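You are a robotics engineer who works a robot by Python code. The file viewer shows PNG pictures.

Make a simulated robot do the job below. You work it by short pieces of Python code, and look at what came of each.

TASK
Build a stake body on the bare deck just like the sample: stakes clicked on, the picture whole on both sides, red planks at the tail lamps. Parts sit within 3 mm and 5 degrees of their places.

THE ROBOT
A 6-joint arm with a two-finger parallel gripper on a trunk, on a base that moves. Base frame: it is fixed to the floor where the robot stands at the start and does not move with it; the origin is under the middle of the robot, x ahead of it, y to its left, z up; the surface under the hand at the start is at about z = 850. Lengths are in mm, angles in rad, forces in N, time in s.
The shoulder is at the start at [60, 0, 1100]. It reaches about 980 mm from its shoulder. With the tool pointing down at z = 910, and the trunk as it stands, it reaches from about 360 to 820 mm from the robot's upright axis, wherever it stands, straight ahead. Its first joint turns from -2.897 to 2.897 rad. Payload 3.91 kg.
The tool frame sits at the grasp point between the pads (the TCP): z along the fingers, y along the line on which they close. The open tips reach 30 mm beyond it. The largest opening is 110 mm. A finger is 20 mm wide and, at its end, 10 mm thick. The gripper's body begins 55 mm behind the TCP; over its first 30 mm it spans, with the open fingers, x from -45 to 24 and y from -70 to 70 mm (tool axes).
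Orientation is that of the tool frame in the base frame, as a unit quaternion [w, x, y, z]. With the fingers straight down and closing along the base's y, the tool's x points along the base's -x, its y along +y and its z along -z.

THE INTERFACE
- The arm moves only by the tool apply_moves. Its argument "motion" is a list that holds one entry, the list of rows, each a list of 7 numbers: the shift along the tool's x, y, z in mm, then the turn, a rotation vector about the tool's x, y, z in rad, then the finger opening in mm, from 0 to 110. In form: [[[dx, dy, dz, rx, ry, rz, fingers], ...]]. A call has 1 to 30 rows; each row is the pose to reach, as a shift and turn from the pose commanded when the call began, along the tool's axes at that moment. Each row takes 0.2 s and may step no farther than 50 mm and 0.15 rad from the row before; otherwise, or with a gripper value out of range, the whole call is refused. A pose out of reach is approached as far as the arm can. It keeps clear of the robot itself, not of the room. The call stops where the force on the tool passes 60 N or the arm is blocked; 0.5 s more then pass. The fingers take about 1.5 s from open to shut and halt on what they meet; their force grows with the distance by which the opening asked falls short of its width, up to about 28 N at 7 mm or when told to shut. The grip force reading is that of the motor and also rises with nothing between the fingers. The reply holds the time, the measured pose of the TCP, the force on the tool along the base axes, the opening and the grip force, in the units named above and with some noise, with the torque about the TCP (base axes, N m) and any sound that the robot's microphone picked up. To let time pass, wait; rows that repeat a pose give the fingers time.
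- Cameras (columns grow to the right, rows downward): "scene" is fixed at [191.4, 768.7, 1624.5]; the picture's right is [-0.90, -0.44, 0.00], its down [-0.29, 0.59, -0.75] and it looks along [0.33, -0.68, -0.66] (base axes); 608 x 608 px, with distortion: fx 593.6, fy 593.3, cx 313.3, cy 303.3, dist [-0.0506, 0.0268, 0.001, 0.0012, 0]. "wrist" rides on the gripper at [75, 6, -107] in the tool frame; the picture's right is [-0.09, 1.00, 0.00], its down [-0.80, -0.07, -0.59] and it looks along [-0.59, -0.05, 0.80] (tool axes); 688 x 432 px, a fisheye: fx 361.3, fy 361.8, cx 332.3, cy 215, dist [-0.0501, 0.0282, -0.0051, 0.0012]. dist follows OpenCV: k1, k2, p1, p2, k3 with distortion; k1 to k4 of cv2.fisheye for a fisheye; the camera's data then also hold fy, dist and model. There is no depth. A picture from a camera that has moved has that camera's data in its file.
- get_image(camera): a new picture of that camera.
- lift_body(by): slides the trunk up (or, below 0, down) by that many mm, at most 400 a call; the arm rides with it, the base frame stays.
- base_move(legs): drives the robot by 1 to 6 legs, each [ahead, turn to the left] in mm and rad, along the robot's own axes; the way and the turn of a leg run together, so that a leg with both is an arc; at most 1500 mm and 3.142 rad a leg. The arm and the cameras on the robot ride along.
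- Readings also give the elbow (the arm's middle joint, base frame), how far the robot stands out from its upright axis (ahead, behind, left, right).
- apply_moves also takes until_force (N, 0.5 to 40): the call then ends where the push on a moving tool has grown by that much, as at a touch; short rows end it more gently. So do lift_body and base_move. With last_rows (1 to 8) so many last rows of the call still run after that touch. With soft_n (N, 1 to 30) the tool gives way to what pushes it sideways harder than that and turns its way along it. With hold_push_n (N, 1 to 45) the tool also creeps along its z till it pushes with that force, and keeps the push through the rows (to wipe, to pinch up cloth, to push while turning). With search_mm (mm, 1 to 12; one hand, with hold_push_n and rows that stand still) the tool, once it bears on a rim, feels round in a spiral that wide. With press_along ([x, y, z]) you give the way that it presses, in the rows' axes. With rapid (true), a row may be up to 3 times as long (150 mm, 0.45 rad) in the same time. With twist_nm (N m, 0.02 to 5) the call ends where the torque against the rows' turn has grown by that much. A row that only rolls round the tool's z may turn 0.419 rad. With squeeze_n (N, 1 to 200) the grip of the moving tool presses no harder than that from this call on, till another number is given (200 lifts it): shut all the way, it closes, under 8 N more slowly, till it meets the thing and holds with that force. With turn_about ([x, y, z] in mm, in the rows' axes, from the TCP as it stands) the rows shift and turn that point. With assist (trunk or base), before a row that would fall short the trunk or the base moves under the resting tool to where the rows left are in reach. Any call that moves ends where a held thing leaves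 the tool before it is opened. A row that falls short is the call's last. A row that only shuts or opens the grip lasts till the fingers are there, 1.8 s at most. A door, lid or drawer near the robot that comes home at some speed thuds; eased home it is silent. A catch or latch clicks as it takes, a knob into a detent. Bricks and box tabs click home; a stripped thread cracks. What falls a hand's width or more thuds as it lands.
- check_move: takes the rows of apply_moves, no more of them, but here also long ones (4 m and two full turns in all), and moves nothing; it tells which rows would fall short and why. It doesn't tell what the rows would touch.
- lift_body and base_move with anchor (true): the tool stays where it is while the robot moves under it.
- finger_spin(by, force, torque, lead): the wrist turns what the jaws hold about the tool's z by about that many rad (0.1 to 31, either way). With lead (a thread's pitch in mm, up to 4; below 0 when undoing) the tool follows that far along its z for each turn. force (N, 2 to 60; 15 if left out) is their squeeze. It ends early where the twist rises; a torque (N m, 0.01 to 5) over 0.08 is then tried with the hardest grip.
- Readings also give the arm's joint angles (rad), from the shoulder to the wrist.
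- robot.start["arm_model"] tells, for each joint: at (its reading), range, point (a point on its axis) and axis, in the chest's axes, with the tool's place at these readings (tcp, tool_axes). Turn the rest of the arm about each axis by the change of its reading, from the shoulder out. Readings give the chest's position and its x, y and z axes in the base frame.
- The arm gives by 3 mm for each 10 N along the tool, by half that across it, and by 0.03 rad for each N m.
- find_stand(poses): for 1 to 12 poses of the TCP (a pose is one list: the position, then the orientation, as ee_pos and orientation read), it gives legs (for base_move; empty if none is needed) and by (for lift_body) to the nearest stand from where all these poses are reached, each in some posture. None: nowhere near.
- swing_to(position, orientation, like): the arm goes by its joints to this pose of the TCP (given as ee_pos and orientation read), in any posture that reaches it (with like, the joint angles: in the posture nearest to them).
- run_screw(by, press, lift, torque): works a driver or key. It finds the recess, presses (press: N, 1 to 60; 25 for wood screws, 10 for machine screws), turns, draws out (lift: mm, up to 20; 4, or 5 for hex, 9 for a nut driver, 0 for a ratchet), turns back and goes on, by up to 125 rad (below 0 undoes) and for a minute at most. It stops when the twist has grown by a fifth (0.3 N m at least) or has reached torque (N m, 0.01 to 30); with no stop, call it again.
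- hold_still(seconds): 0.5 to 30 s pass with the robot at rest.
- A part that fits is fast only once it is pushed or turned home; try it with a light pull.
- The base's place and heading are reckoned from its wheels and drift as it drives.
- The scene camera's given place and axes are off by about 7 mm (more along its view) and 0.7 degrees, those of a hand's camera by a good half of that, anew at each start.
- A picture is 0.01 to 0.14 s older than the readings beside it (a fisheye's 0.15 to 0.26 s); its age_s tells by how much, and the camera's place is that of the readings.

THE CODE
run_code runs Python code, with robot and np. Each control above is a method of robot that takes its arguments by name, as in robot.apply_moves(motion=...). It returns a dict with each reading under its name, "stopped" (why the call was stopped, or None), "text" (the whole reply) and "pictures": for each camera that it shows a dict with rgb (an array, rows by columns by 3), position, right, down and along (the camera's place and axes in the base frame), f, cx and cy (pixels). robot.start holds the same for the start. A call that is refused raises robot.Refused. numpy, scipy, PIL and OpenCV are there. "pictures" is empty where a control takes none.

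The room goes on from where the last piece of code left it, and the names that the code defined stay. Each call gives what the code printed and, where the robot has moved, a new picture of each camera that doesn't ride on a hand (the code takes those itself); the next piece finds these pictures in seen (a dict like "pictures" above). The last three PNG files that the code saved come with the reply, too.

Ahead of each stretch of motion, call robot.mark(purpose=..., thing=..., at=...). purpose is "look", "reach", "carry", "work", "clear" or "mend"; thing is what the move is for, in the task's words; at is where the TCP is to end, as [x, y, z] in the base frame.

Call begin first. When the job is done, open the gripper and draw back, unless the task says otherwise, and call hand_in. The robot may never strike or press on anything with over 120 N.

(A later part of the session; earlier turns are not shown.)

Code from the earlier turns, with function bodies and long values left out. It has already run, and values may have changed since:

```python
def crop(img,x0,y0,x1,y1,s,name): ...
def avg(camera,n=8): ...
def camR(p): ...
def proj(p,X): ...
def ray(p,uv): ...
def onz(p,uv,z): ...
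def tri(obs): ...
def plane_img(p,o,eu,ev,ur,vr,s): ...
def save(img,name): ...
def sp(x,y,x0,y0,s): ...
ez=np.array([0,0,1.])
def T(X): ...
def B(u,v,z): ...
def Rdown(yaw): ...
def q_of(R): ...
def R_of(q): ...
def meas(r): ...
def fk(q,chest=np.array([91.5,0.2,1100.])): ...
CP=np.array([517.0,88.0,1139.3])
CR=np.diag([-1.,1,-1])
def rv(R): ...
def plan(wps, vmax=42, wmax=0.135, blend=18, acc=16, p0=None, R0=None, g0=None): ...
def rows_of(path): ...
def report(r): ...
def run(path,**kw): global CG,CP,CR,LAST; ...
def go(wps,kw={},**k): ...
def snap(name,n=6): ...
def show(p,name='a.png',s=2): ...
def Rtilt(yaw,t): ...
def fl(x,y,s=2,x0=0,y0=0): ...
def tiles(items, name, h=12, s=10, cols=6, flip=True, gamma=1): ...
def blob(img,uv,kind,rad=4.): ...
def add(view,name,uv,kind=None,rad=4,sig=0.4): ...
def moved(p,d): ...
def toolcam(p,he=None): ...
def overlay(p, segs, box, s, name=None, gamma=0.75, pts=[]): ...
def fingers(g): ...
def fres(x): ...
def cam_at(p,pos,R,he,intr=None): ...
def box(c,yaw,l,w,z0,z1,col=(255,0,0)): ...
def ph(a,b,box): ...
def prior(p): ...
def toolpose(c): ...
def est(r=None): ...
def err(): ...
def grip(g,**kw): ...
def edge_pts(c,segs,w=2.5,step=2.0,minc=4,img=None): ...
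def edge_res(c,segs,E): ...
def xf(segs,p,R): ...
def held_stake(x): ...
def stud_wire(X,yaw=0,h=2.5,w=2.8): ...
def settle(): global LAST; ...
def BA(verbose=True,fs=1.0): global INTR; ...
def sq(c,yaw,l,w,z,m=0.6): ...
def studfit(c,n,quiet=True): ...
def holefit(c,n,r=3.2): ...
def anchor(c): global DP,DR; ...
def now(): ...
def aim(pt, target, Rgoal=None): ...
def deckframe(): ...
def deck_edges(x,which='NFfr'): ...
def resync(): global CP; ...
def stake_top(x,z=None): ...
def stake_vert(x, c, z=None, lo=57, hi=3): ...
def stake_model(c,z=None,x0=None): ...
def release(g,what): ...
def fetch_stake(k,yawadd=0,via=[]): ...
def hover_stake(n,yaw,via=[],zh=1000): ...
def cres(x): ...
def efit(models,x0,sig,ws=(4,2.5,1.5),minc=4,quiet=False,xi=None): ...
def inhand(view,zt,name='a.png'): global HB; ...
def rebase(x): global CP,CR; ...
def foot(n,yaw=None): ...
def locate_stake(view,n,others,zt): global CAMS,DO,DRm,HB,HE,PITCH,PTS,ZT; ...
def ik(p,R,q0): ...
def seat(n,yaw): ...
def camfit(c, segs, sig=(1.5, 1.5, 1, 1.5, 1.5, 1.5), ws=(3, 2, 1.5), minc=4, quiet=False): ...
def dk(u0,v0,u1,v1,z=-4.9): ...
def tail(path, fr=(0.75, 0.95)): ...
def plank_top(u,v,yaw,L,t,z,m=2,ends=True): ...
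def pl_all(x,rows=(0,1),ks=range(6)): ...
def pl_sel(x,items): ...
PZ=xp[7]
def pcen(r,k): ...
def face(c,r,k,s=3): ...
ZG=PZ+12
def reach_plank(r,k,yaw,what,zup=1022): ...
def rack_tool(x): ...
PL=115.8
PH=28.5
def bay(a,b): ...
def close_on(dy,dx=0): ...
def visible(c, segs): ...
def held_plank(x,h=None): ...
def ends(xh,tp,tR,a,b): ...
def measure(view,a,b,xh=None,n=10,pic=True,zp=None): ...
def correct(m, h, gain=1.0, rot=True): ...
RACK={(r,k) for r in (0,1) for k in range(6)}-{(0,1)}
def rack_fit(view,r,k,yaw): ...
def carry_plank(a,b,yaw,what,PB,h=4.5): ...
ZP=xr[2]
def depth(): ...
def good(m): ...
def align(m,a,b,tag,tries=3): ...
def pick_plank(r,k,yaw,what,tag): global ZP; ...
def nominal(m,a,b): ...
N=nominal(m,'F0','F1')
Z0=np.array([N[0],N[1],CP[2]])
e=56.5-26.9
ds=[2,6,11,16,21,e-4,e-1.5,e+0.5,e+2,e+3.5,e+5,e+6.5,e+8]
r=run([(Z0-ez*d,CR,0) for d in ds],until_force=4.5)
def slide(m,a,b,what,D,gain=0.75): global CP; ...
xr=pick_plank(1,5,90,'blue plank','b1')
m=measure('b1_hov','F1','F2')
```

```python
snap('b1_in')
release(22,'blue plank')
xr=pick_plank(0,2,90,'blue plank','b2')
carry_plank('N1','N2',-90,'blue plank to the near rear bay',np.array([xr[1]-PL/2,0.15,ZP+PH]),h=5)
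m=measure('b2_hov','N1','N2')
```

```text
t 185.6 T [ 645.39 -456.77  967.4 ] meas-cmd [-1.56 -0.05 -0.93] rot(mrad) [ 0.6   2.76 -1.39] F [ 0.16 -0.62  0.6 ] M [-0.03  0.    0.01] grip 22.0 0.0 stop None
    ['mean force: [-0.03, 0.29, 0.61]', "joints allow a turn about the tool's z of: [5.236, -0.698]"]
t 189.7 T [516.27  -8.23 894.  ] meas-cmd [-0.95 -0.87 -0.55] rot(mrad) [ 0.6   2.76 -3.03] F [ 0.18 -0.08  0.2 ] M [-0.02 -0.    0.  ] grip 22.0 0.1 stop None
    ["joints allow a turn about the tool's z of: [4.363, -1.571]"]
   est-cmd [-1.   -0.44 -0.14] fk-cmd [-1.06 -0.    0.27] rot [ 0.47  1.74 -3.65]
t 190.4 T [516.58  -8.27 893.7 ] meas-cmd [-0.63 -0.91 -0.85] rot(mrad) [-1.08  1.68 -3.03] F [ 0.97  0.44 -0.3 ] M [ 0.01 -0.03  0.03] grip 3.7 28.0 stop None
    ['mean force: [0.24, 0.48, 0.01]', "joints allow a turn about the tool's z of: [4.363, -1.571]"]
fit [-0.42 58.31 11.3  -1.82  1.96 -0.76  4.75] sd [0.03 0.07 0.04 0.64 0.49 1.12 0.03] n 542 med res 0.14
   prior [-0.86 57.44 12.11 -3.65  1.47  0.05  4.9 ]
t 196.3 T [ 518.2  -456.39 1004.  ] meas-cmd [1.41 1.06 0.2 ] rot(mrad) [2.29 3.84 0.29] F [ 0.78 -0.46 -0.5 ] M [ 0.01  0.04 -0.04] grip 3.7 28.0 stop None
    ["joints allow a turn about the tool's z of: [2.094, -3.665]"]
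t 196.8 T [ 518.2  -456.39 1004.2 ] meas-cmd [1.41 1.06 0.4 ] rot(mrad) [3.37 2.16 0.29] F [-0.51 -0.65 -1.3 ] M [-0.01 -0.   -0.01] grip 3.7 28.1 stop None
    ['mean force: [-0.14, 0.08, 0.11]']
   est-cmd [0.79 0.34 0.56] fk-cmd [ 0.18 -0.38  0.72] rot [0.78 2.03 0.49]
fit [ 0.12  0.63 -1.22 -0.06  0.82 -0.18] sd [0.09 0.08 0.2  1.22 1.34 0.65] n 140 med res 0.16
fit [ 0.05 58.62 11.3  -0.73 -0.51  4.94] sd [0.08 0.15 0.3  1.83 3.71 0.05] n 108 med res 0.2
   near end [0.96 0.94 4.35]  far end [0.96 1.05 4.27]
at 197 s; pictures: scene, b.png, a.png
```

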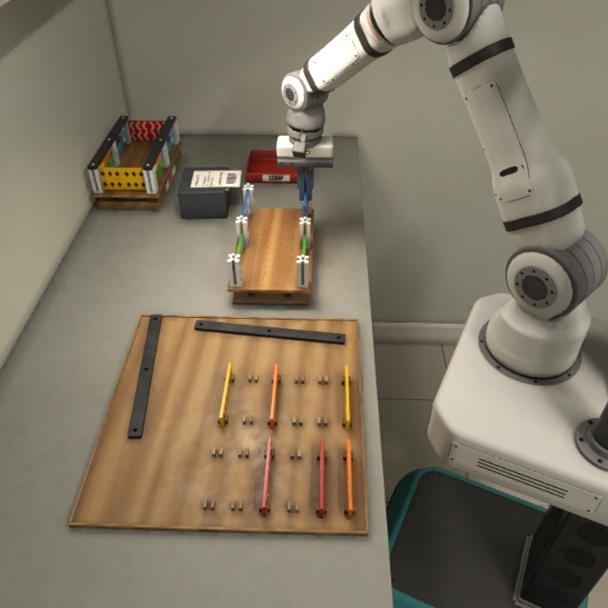

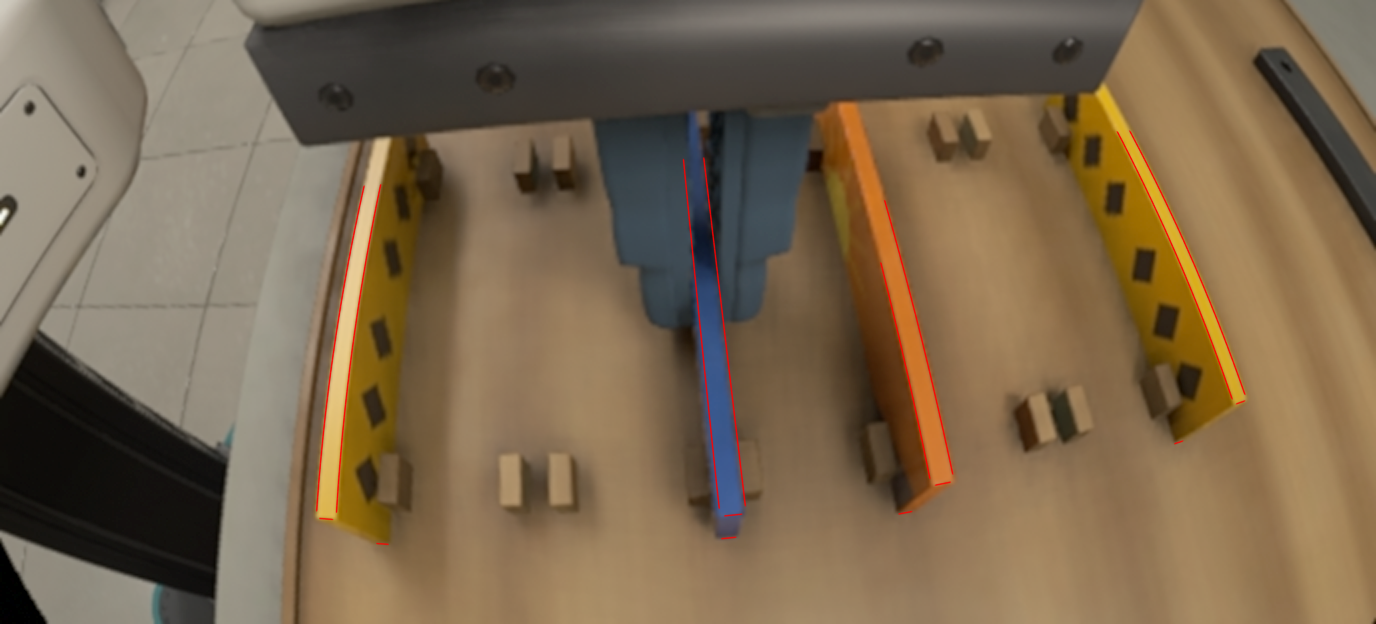

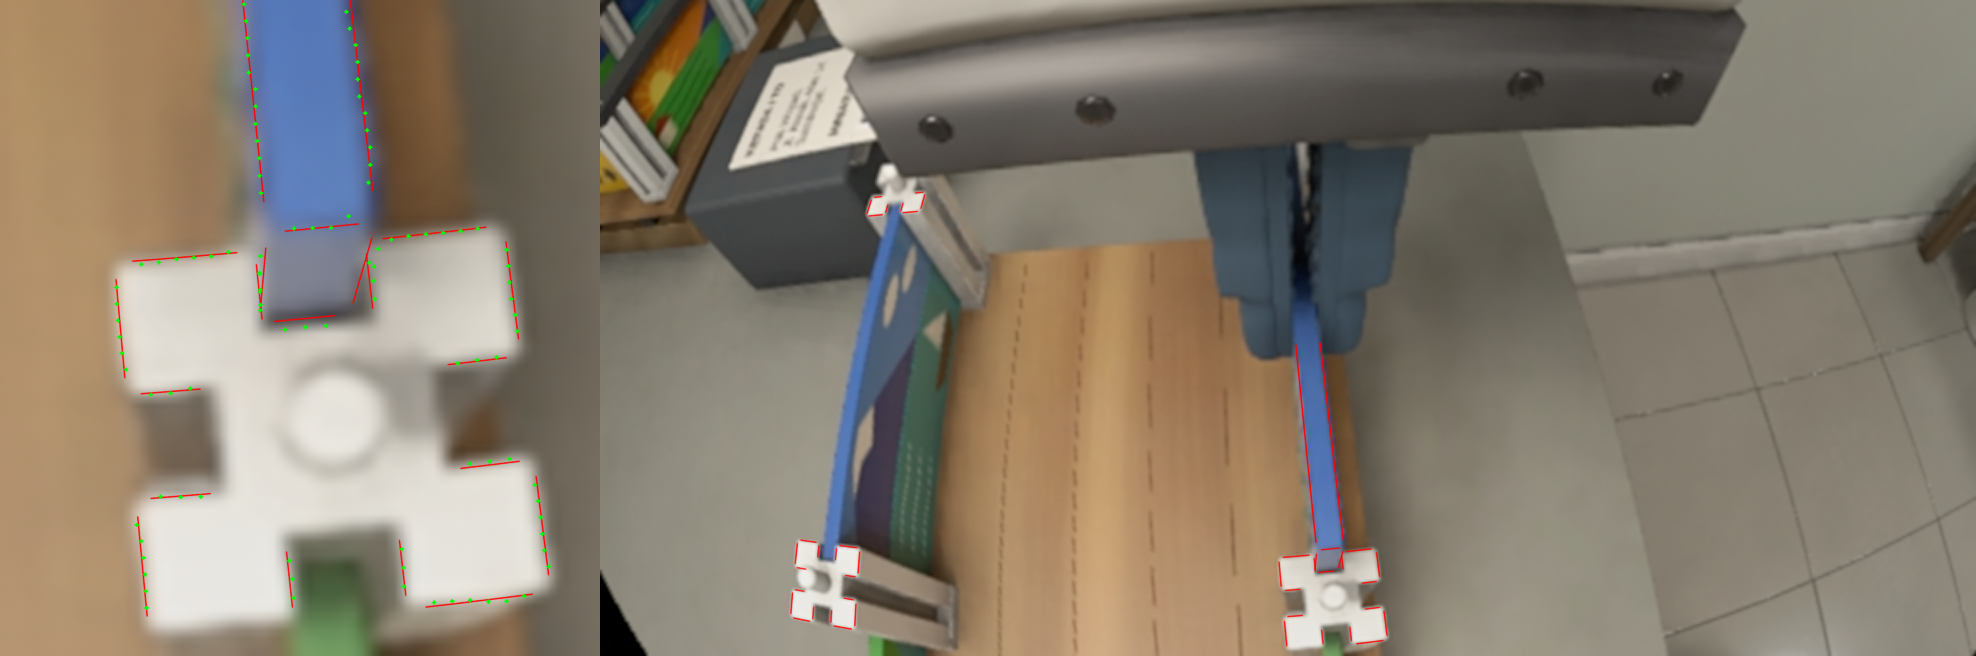

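```python
d=slide(m,'N1','N2','blue plank',28.5,gain=0.7)
```

```text
t 200.1 T [ 517.15 -458.21  970.2 ] meas-cmd [ 0.33 -0.45  7.22] rot(mrad) [1.68 1.08 0.29] F [-0.01  0.22  1.1 ] M [-0.05  0.   -0.01] grip 3.7 28.1 stop stopped in row 14: the force on the tool changed by as much as was asked; the commanded pose now lies on the row's line, as far along as the tool got
    ["joints allow a turn about the tool's z of: [2.094, -3.665]", "stopped in row 14: the force on the tool changed by as much as was asked; the commanded pose now lies on the row's line, as far along as the tool got"]
   depth -28.28206672727788
at 200 s; pictures: scene
```

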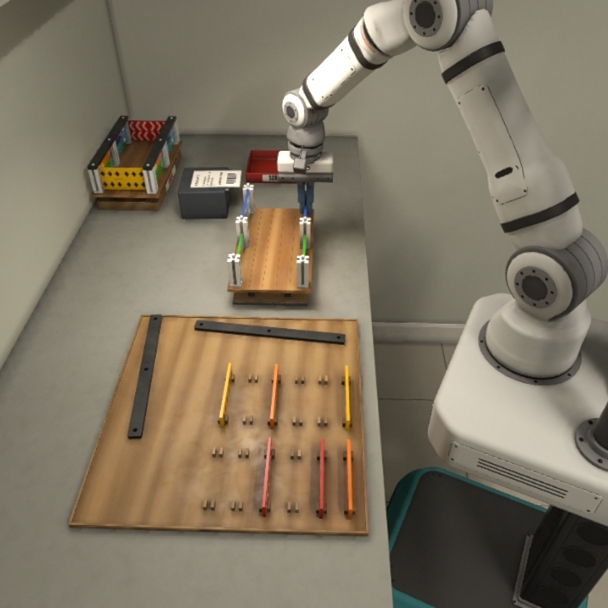

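```python
snap('b2_in')
release(22,'blue plank')
xr=pick_plank(0,3,-90,'orange plank','o1')
carry_plank('F0','F1',-90,'orange plank to the far front bay',np.array([xr[1]-PL/2,0.15,ZP+PH]),h=4.5)
m=measure('o1_hov','F0','F1')
```

```text
t 200.8 T [ 517.24 -458.25  969.9 ] meas-cmd [ 0.42 -0.5  -0.62] rot(mrad) [2.29 3.84 0.29] F [ 0.23 -0.22  0.  ] M [0.01 0.03 0.  ] grip 21.7 0.1 stop None
    ['mean force: [0.08, -0.04, 0.77]', "joints allow a turn about the tool's z of: [2.094, -3.665]"]
t 204.7 T [555.11  -6.92 893.2 ] meas-cmd [-2.16  0.59 -1.35] rot(mrad) [ 2.29  3.85 -1.35] F [ 0.97 -0.77 -0.1 ] M [-0.    0.04 -0.02] grip 21.7 0.1 stop None
    ["joints allow a turn about the tool's z of: [1.222, -4.712]"]
   est-cmd [-1.07  0.72 -1.14] fk-cmd [ 0.01  0.84 -0.93] rot [ 0.4   1.94 -1.37]
t 205.5 T [555.12  -7.15 892.9 ] meas-cmd [-2.15  0.37 -1.65] rot(mrad) [ 1.68  1.08 -1.35] F [1.25 0.09 0.5 ] M [ 0.04  0.04 -0.01] grip 4.2 28.2 stop None
    ['mean force: [-0.17, 0.13, -0.03]', "joints allow a turn about the tool's z of: [1.222, -4.712]"]
fit [ 0.05 56.7  10.52 -0.48 -0.8  -0.27  4.94] sd [0.03 0.08 0.04 0.65 0.47 1.13 0.03] n 449 med res 0.1
   prior [ 1.08 57.29 11.09  0.13 -1.25 -0.25  4.9 ]
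t 208.7 T [ 647.63 -326.46 1001.2 ] meas-cmd [ 0.53 -0.08 -1.32] rot(mrad) [1.68 1.08 0.29] F [-0.36 -0.06 -0.3 ] M [-0.01 -0.   -0.02] grip 4.2 27.9 stop None
    ["joints allow a turn about the tool's z of: [1.92, -4.014]"]
t 209.2 T [ 647.54 -326.42 1001.4 ] meas-cmd [ 0.44 -0.04 -1.12] rot(mrad) [2.29 3.84 0.29] F [-0.6   0.38 -0.3 ] M [-0.02  0.01 -0.01] grip 4.2 27.4 stop None
    ['mean force: [-0.23, 0.07, -0.34]']
   est-cmd [ 0.08 -0.34 -1.08] fk-cmd [-0.28 -0.63 -1.03] rot [1.02 4.37 1.2 ]
fit [ 0.24  0.45 -0.48 -0.33 -1.09 -1.06] sd [0.08 0.08 0.22 1.18 1.38 0.67] n 138 med res 0.16
fit [ 0.08 56.88 10.56 -2.39 -0.63  4.82] sd [0.08 0.13 0.3  1.93 3.92 0.05] n 104 med res 0.18
   near end [-0.16  0.63  2.99]  far end [-0.16  0.95  3.02]
at 209 s; pictures: scene, b.png, a.png
```

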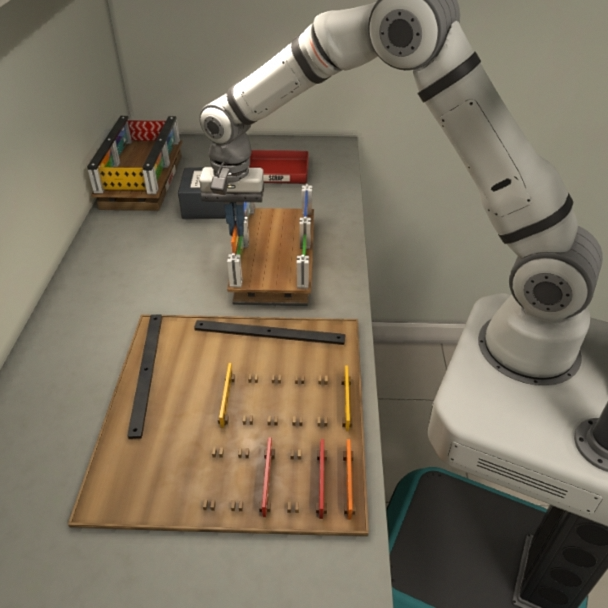

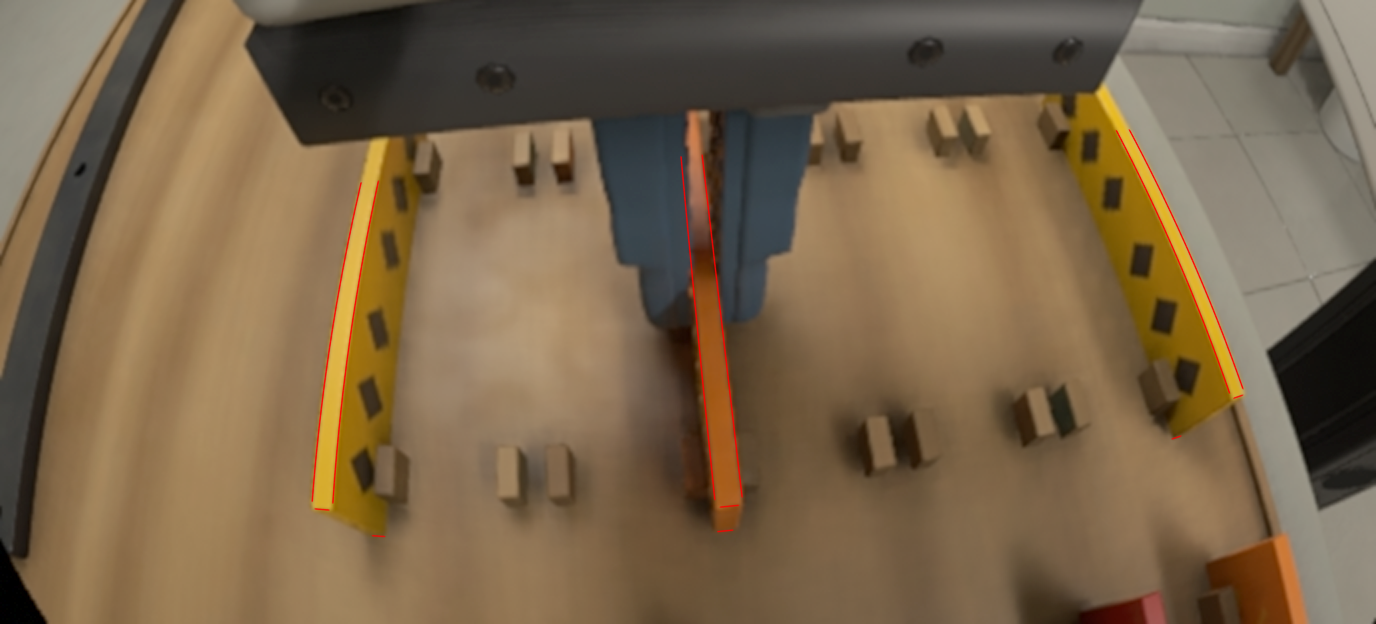

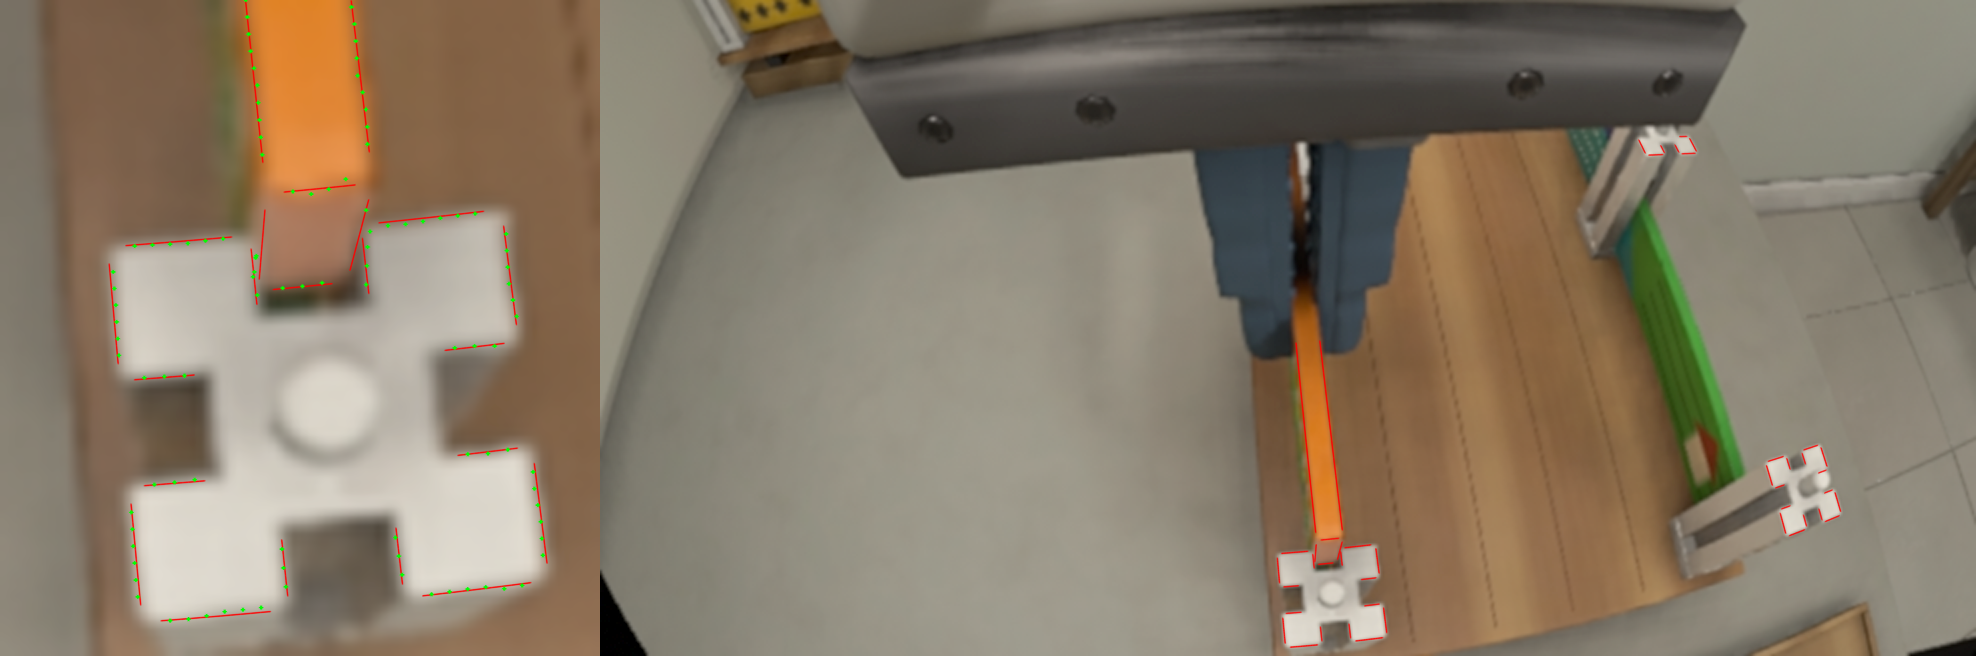

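```python
d=slide(m,'F0','F1','orange plank',28.5,gain=0.8)
```

```text
t 212.7 T [ 646.68 -326.14  968.3 ] meas-cmd [-0.45  0.43  5.28] rot(mrad) [1.68 1.08 0.29] F [-0.23  0.22  0.9 ] M [ 0.01 -0.02 -0.05] grip 4.2 27.6 stop stopped in row 15: the force on the tool changed by as much as was asked; the commanded pose now lies on the row's line, as far along as the tool got
    ["joints allow a turn about the tool's z of: [1.92, -4.014]", "stopped in row 15: the force on the tool changed by as much as was asked; the commanded pose now lies on the row's line, as far along as the tool got"]
   depth -29.15548693531821
at 213 s; pictures: scene
```

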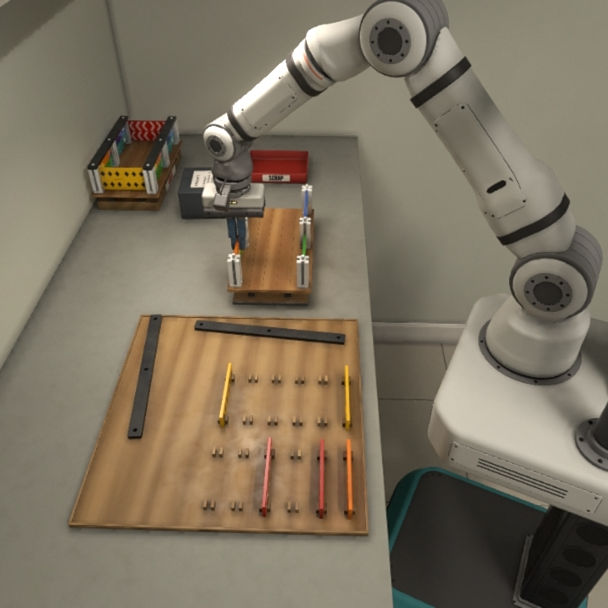

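```python
snap('o1_in')
u,v=pcen(1,0); Rg=Rdown(np.radians(-90))
t=robot.check_move(motion=[rows_of([(CP+ez*55,CR,22),(B(u,v,ZG+62),Rg,22),(B(u,v,ZG),Rg,22)])])['text']; print(t)
if 'every row is in reach' in t:
    release(22,'orange plank')
    xr=pick_plank(1,0,-90,'orange plank','o2')
    carry_plank('N0','N1',90,'orange plank to the near front bay',np.array([xr[1]-PL/2,0.15,ZP+PH]),h=4.5)
    m=measure('o2_hov','N0','N1')
```

```text
every row is in reach
t 213.2 T [ 646.81 -326.09  967.9 ] meas-cmd [-0.32  0.48 -0.97] rot(mrad) [2.29 3.84 0.29] F [ 0.74  0.65 -0.5 ] M [-0.05 -0.01 -0.02] grip 22.0 0.1 stop None
    ['mean force: [0.06, -0.1, 0.39]', "joints allow a turn about the tool's z of: [1.92, -4.014]"]
t 217.3 T [438.14 146.83 893.4 ] meas-cmd [ 1.03  2.07 -1.15] rot(mrad) [ 2.29  3.85 -1.35] F [-0.21  0.75  0.3 ] M [ 0.01 -0.04  0.  ] grip 22.0 0.0 stop None
    ["joints allow a turn about the tool's z of: [0.873, -5.061]"]
   est-cmd [ 0.99  1.08 -1.05] fk-cmd [ 0.96  0.09 -0.94] rot [-0.34  3.39 -2.01]
t 218.1 T [437.82 146.86 893.3 ] meas-cmd [ 0.71  2.1  -1.25] rot(mrad) [ 2.29  3.85 -1.35] F [-0.73  0.33 -0.8 ] M [0.01 0.02 0.03] grip 4.2 28.0 stop None
    ['mean force: [-0.11, -0.08, 0.02]', "joints allow a turn about the tool's z of: [0.873, -5.061]"]
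fit [-0.26 56.85 11.48  2.86 -8.75 -2.46  4.75] sd [0.04 0.09 0.16 0.94 1.3  1.49 0.04] n 409 med res 0.26
   prior [-0.73 56.32 11.5  -1.94 -2.42 -0.89  4.9 ]
t 224.0 T [ 516.64 -328.86 1003.9 ] meas-cmd [-0.87 -0.66  0.42] rot(mrad) [1.68 1.08 1.38] F [-0.45 -0.02  0.8 ] M [0.01 0.04 0.  ] grip 4.2 27.9 stop None
    ["joints allow a turn about the tool's z of: [5.061, -0.698]"]
t 224.5 T [ 516.63 -328.41 1003.5 ] meas-cmd [-0.89 -0.21  0.02] rot(mrad) [1.68 1.08 1.38] F [ 1.02 -0.9   0.3 ] M [-0.    0.01  0.  ] grip 4.2 28.4 stop None
    ['mean force: [-0.13, -0.09, -0.43]']
   est-cmd [-1.27  0.21  0.09] fk-cmd [-1.65  0.62  0.17] rot [1.43 1.68 0.1 ]
fit [ 0.2   0.71 -0.45 -0.12  0.68 -0.42] sd [0.08 0.08 0.22 1.16 1.37 0.67] n 138 med res 0.15
fit [-0.07 56.55 11.5   0.46 -0.3   4.85] sd [0.08 0.12 0.3  2.02 3.82 0.05] n 104 med res 0.2
   near end [-0.99  0.39  3.92]  far end [-0.99  0.35  4.12]
at 225 s; pictures: scene, b.png, a.png
```

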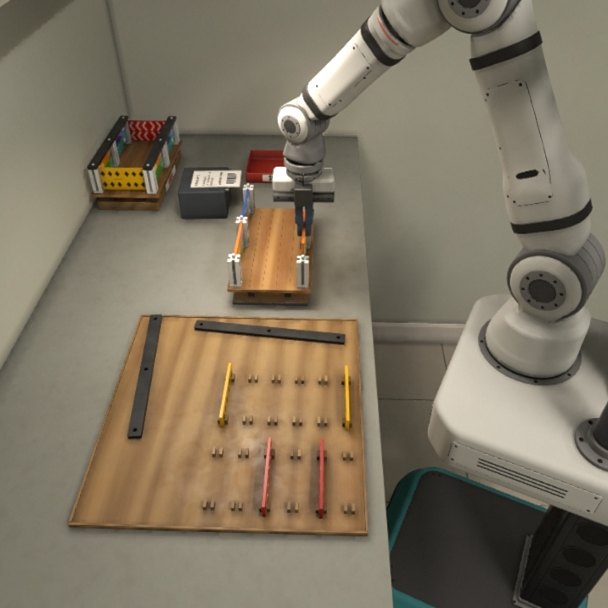

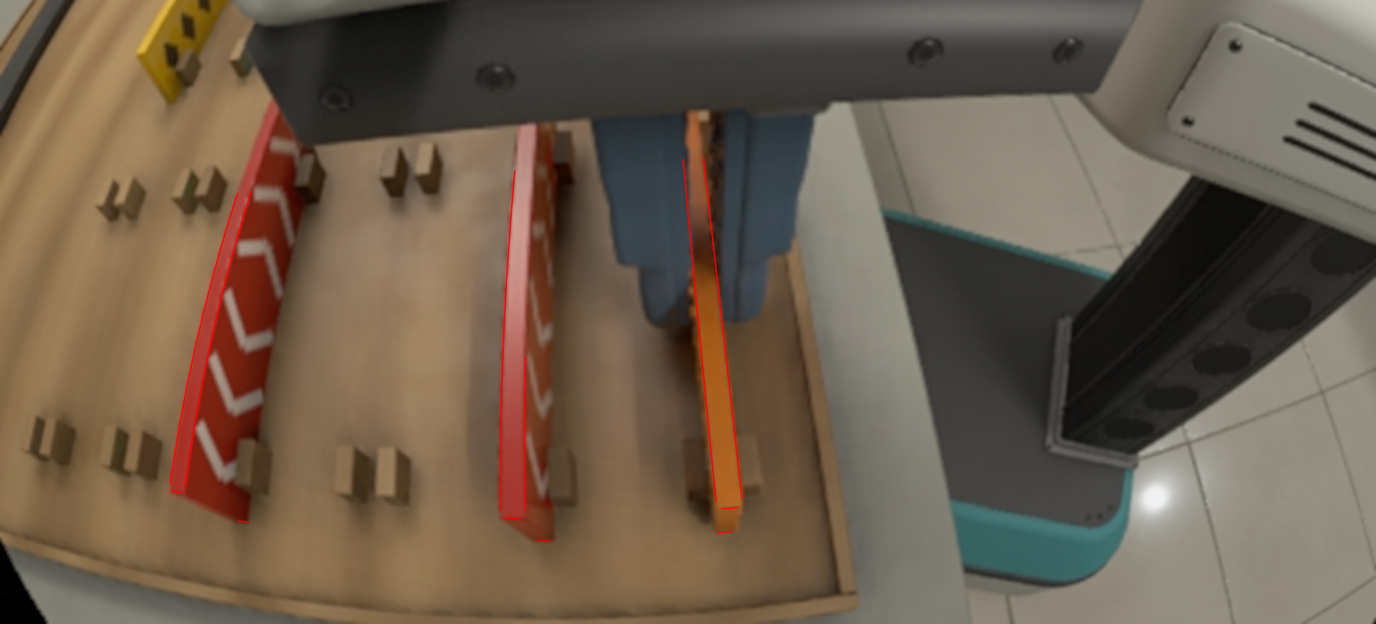

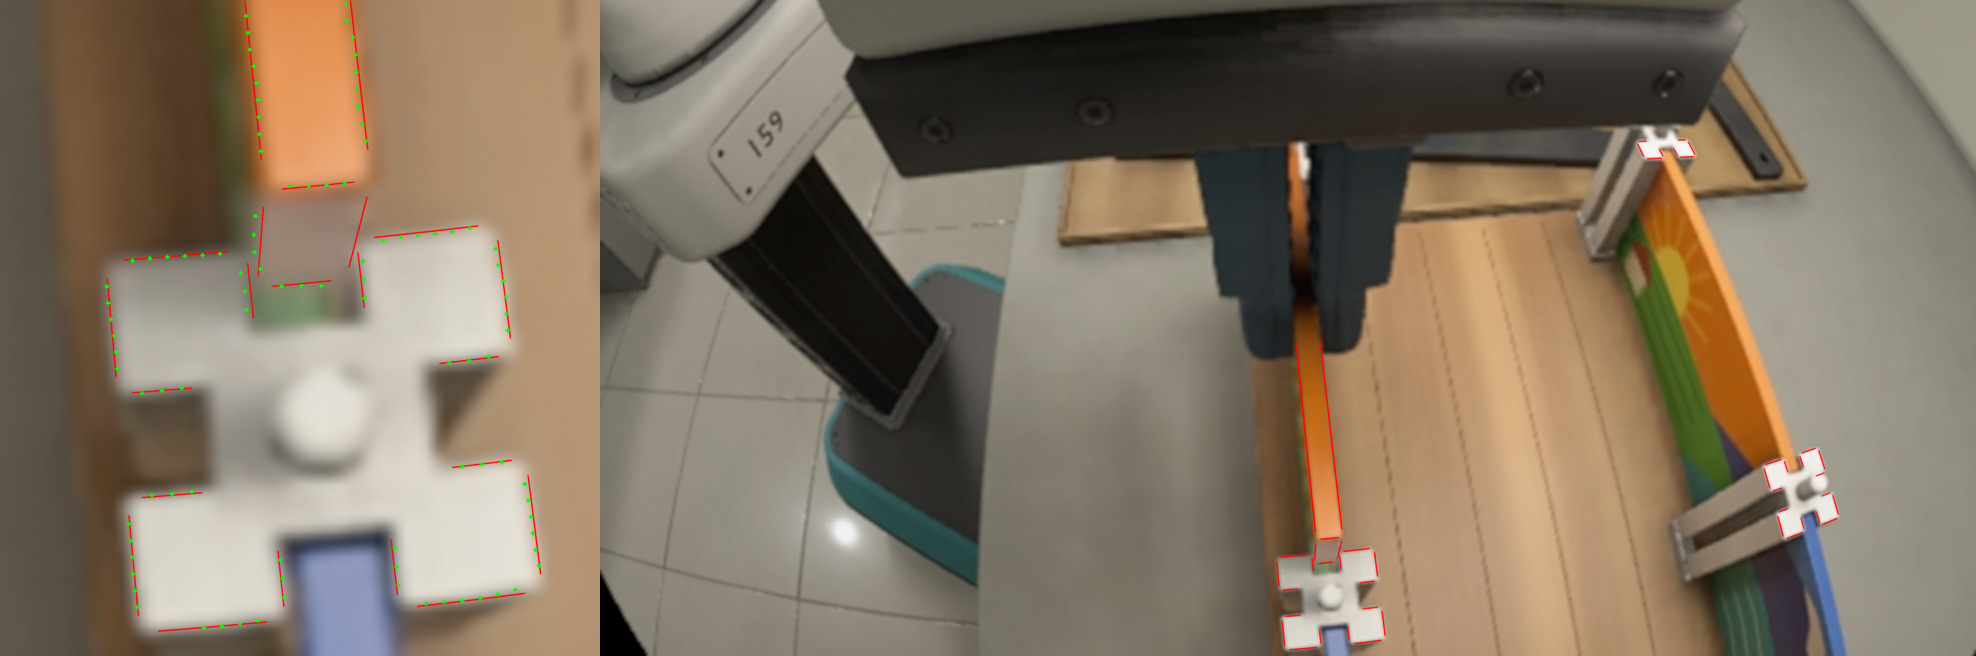

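```python
d=slide(m,'N0','N1','orange plank',28.5,gain=0.8)
```

```text
t 227.8 T [ 516.94 -328.44  970.9 ] meas-cmd [-0.54  0.05  7.94] rot(mrad) [-1.08  1.68  1.38] F [-0.12 -0.5   0.7 ] M [-0.02  0.02 -0.03] grip 4.2 28.2 stop stopped in row 14: the force on the tool changed by as much as was asked; the commanded pose now lies on the row's line, as far along as the tool got
    ["joints allow a turn about the tool's z of: [5.061, -0.698]", "stopped in row 14: the force on the tool changed by as much as was asked; the commanded pose now lies on the row's line, as far along as the tool got"]
   depth -28.822824554316185
at 228 s; pictures: scene
```

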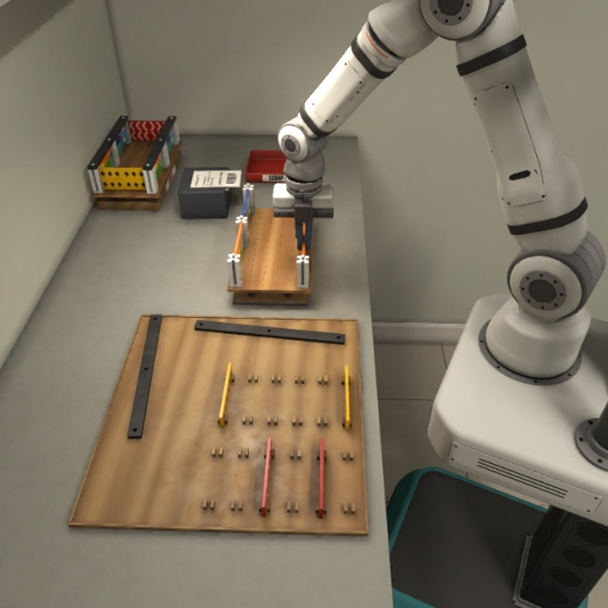

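```python
snap('o2_in')
release(22,'orange plank')
xr=pick_plank(1,1,90,'red plank','r1')
carry_plank('N2','F2',0,'red plank to the tail end',np.array([xr[1]-PL/2,0.15,ZP+PH]),h=4.5)
m=measure('r1_hov','N2','F2')
```

```text
t 228.6 T [ 517.07 -327.19  968.9 ] meas-cmd [-0.41  1.31 -1.26] rot(mrad) [-1.08  1.68  1.38] F [ 0.13  0.05 -0.3 ] M [0.03 0.03 0.02] grip 21.9 0.1 stop None
    ['mean force: [0.29, -0.21, 0.31]', "joints allow a turn about the tool's z of: [5.061, -0.698]"]
t 232.7 T [476.43 144.76 893.4 ] meas-cmd [-0.73  0.16 -1.15] rot(mrad) [-1.08  1.68 -0.27] F [-1.06  0.81 -0.4 ] M [-0.   -0.03 -0.02] grip 21.9 0.1 stop None
    ["joints allow a turn about the tool's z of: [4.014, -1.92]"]
   est-cmd [-0.54  0.3  -1.43] fk-cmd [-0.36  0.44 -1.7 ] rot [-0.16  1.68 -0.65]
t 233.4 T [476.52 144.72 893.2 ] meas-cmd [-0.64  0.12 -1.35] rot(mrad) [-1.08  1.68 -0.27] F [-0.5   0.12  0.1 ] M [-0.   -0.01 -0.02] grip 3.7 28.5 stop None
    ['mean force: [0.28, 0.23, -0.1]', "joints allow a turn about the tool's z of: [4.014, -1.92]"]
fit [-0.06 58.73  9.83  0.69  1.84  1.51  4.93] sd [0.04 0.12 0.18 1.04 1.9  1.61 0.04] n 292 med res 0.18
   prior [-0.42 58.23 11.07 -0.65  1.04  0.23  4.9 ]
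t 238.3 T [ 582.27 -521.96 1000.8 ] meas-cmd [-0.25  0.38 -1.03] rot(mrad) [0.43 1.95 2.89] F [-0.75 -0.21 -0.4 ] M [ 0.02 -0.01  0.02] grip 3.7 28.1 stop None
    ["joints allow a turn about the tool's z of: [3.665, -2.094]"]
t 238.8 T [ 582.01 -522.06 1000.6 ] meas-cmd [-0.52  0.28 -1.23] rot(mrad) [0.43 1.95 2.89] F [ 0.56 -0.7  -0.7 ] M [ 0.02 -0.03 -0.01] grip 3.7 27.9 stop None
    ['mean force: [0.12, -0.15, -0.17]']
   est-cmd [-1.23  0.08 -1.14] fk-cmd [-1.94 -0.11 -1.05] rot [1.03 3.12 2.59]
fit [-0.11  0.56 -1.24 -0.61 -0.61 -1.11] sd [0.08 0.08 0.19 0.88 1.19 0.58] n 172 med res 0.21
fit [ 0.09 58.98  9.81 -2.02  0.44  5.03] sd [0.08 0.11 0.3  1.91 3.67 0.05] n 115 med res 0.26
   near end [ 1.07 -0.09  2.18]  far end [1.07 0.32 1.89]
at 239 s; pictures: scene, b.png, a.png
```

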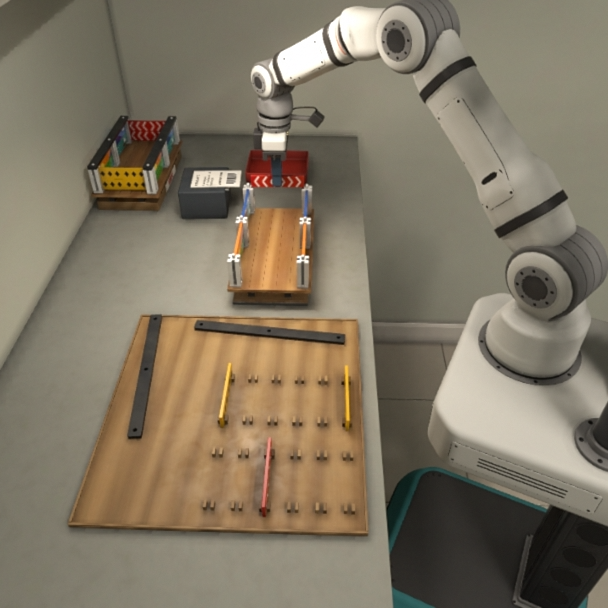

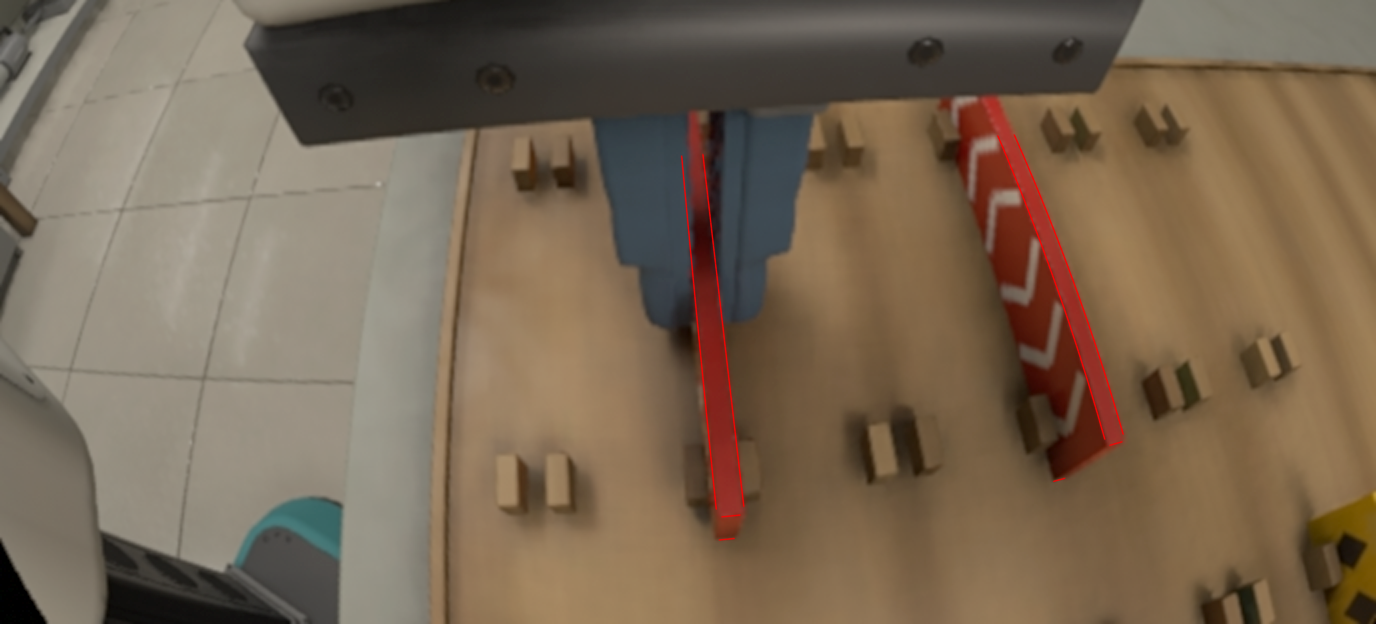

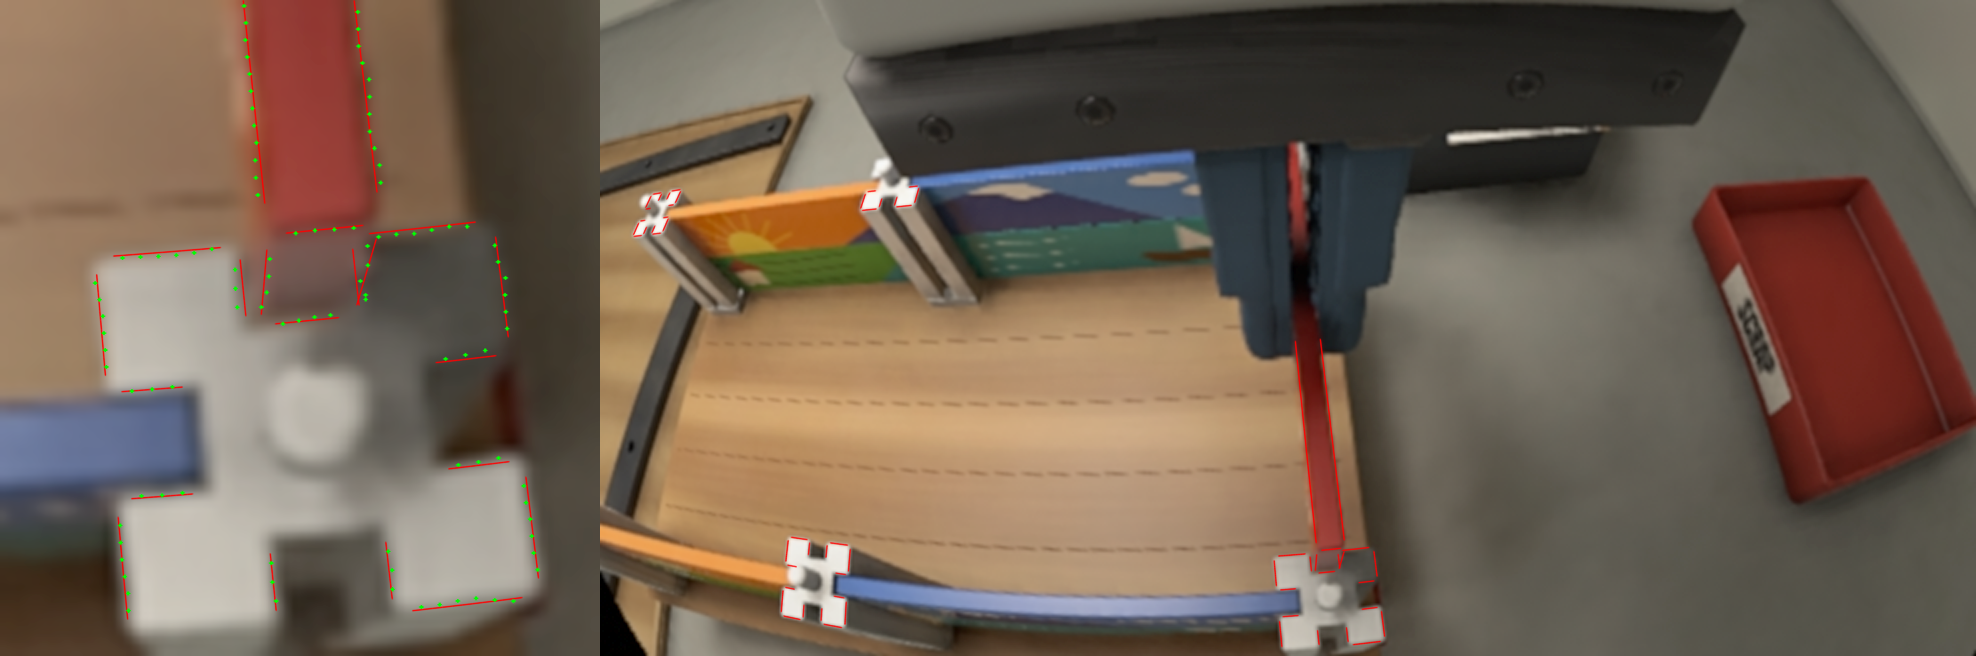

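```python
d=slide(m,'N2','F2','red plank',56.5,gain=0.75)
```

```text
t 243.5 T [ 581.53 -522.39  941.5 ] meas-cmd [-1.25 -0.08  6.21] rot(mrad) [ 1.95 -0.43  2.89] F [-0.04 -0.09  1.4 ] M [ 0.01 -0.09 -0.07] grip 3.7 27.8 stop stopped in row 21: the force on the tool changed by as much as was asked; the commanded pose now lies on the row's line, as far along as the tool got
    ["joints allow a turn about the tool's z of: [3.665, -2.094]", "stopped in row 21: the force on the tool changed by as much as was asked; the commanded pose now lies on the row's line, as far along as the tool got"]
   depth -55.90403668043996
at 244 s; pictures: scene
```

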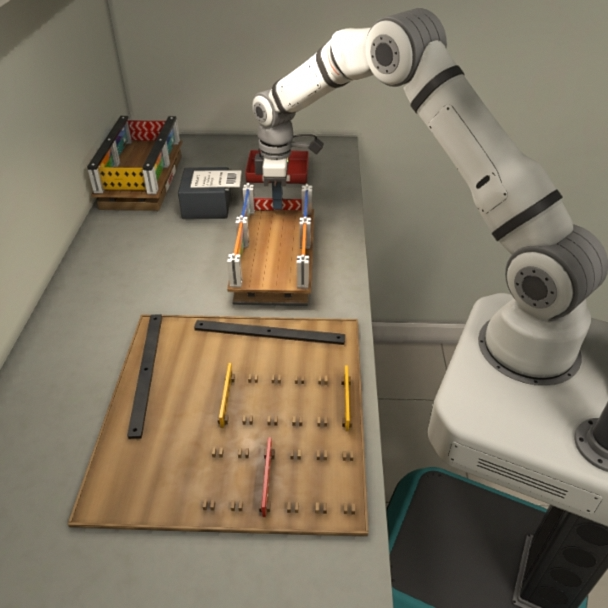

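```python
_rack_fit=rack_fit
def rack_fit(view,r,k,yaw):
    x=_rack_fit(view,r,k,yaw)
    if len([1 for rr,kk in RACK if rr==r and abs(kk-k)<=4])<2:
        ep,eR=est(); z=ep[2]-PZ-0.1
        x[1]-=(z-x[2])*0.17; x[2]=z; print('   lone plank',x)
    return x
release(22,'red plank')
xr=pick_plank(1,3,90,'red plank','r2')
carry_plank('N2','F2',0,'red plank to the tail end',np.array([xr[1]-PL/2,0.15,ZP+PH]),h=4.5)
m=measure('r2_hov','N2','F2')
```

```text
t 244.3 T [ 581.62 -522.43  941.2 ] meas-cmd [-1.16 -0.12 -0.23] rot(mrad) [2.38 1.53 2.89] F [ 0.08 -1.03 -0.2 ] M [ 0.    0.01 -0.02] grip 22.2 0.1 stop None
    ['mean force: [-0.05, -0.15, 0.63]', "joints allow a turn about the tool's z of: [3.665, -2.094]"]
t 249.3 T [557.95 143.99 893.2 ] meas-cmd [ 0.68 -0.31 -1.35] rot(mrad) [-1.08  1.68  1.41] F [-0.44 -0.24  0.  ] M [ 0.03  0.02 -0.03] grip 22.2 0.0 stop None
    ["joints allow a turn about the tool's z of: [4.014, -1.92]"]
   est-cmd [ 0.8  -0.15 -1.3 ] fk-cmd [ 0.91  0.02 -1.24] rot [-2.06  1.5  -0.65]
t 250.1 T [557.86 144.03 893.6 ] meas-cmd [ 0.59 -0.27 -0.95] rot(mrad) [-1.08  1.68  1.41] F [-1.58  0.39  0.4 ] M [-0.    0.02 -0.05] grip 4.0 27.6 stop None
    ['mean force: [-0.11, -0.16, 0.79]', "joints allow a turn about the tool's z of: [4.014, -1.92]"]
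fit [-0.1  58.44 11.42  2.93  2.17 -2.57  4.98] sd [0.05 0.14 0.59 1.16 2.   1.92 0.05] n 154 med res 0.2
   prior [ 0.64 57.7  11.5  -0.65  2.17 -2.4   4.9 ]
   lone plank [-0.1  58.54 10.8   2.93  2.17 -2.57  4.98]
t 255.3 T [ 581.07 -523.39 1000.6 ] meas-cmd [-1.27 -1.05 -2.2 ] rot(mrad) [-3.48  2.81 -1.44] F [ 0.6 -0.6 -0.1] M [0.   0.03 0.01] grip 4.0 27.8 stop None
    ["joints allow a turn about the tool's z of: [3.665, -2.094]"]
t 255.8 T [ 581.03 -523.48 1000.7 ] meas-cmd [-1.31 -1.15 -2.1 ] rot(mrad) [-3.48  2.81 -1.44] F [ 0.72 -0.11  0.8 ] M [ 0.01 -0.   -0.01] grip 4.0 28.5 stop None
    ['mean force: [0.29, -0.02, -0.08]']
   est-cmd [-1.07 -0.56 -1.93] fk-cmd [-0.83  0.02 -1.75] rot [-4.53  1.59 -1.07]
fit [-0.16  0.7  -1.19 -0.46 -0.35 -2.09] sd [0.08 0.07 0.19 0.85 1.2  0.55] n 174 med res 0.17
fit [ 0.03 58.84 10.83  1.25  0.47  4.83] sd [0.07 0.13 0.3  1.68 3.73 0.05] n 115 med res 0.15
   near end [ 0.8  -0.19  1.13]  far end [ 0.8  -0.74  0.98]
at 256 s; pictures: scene, b.png, a.png
```

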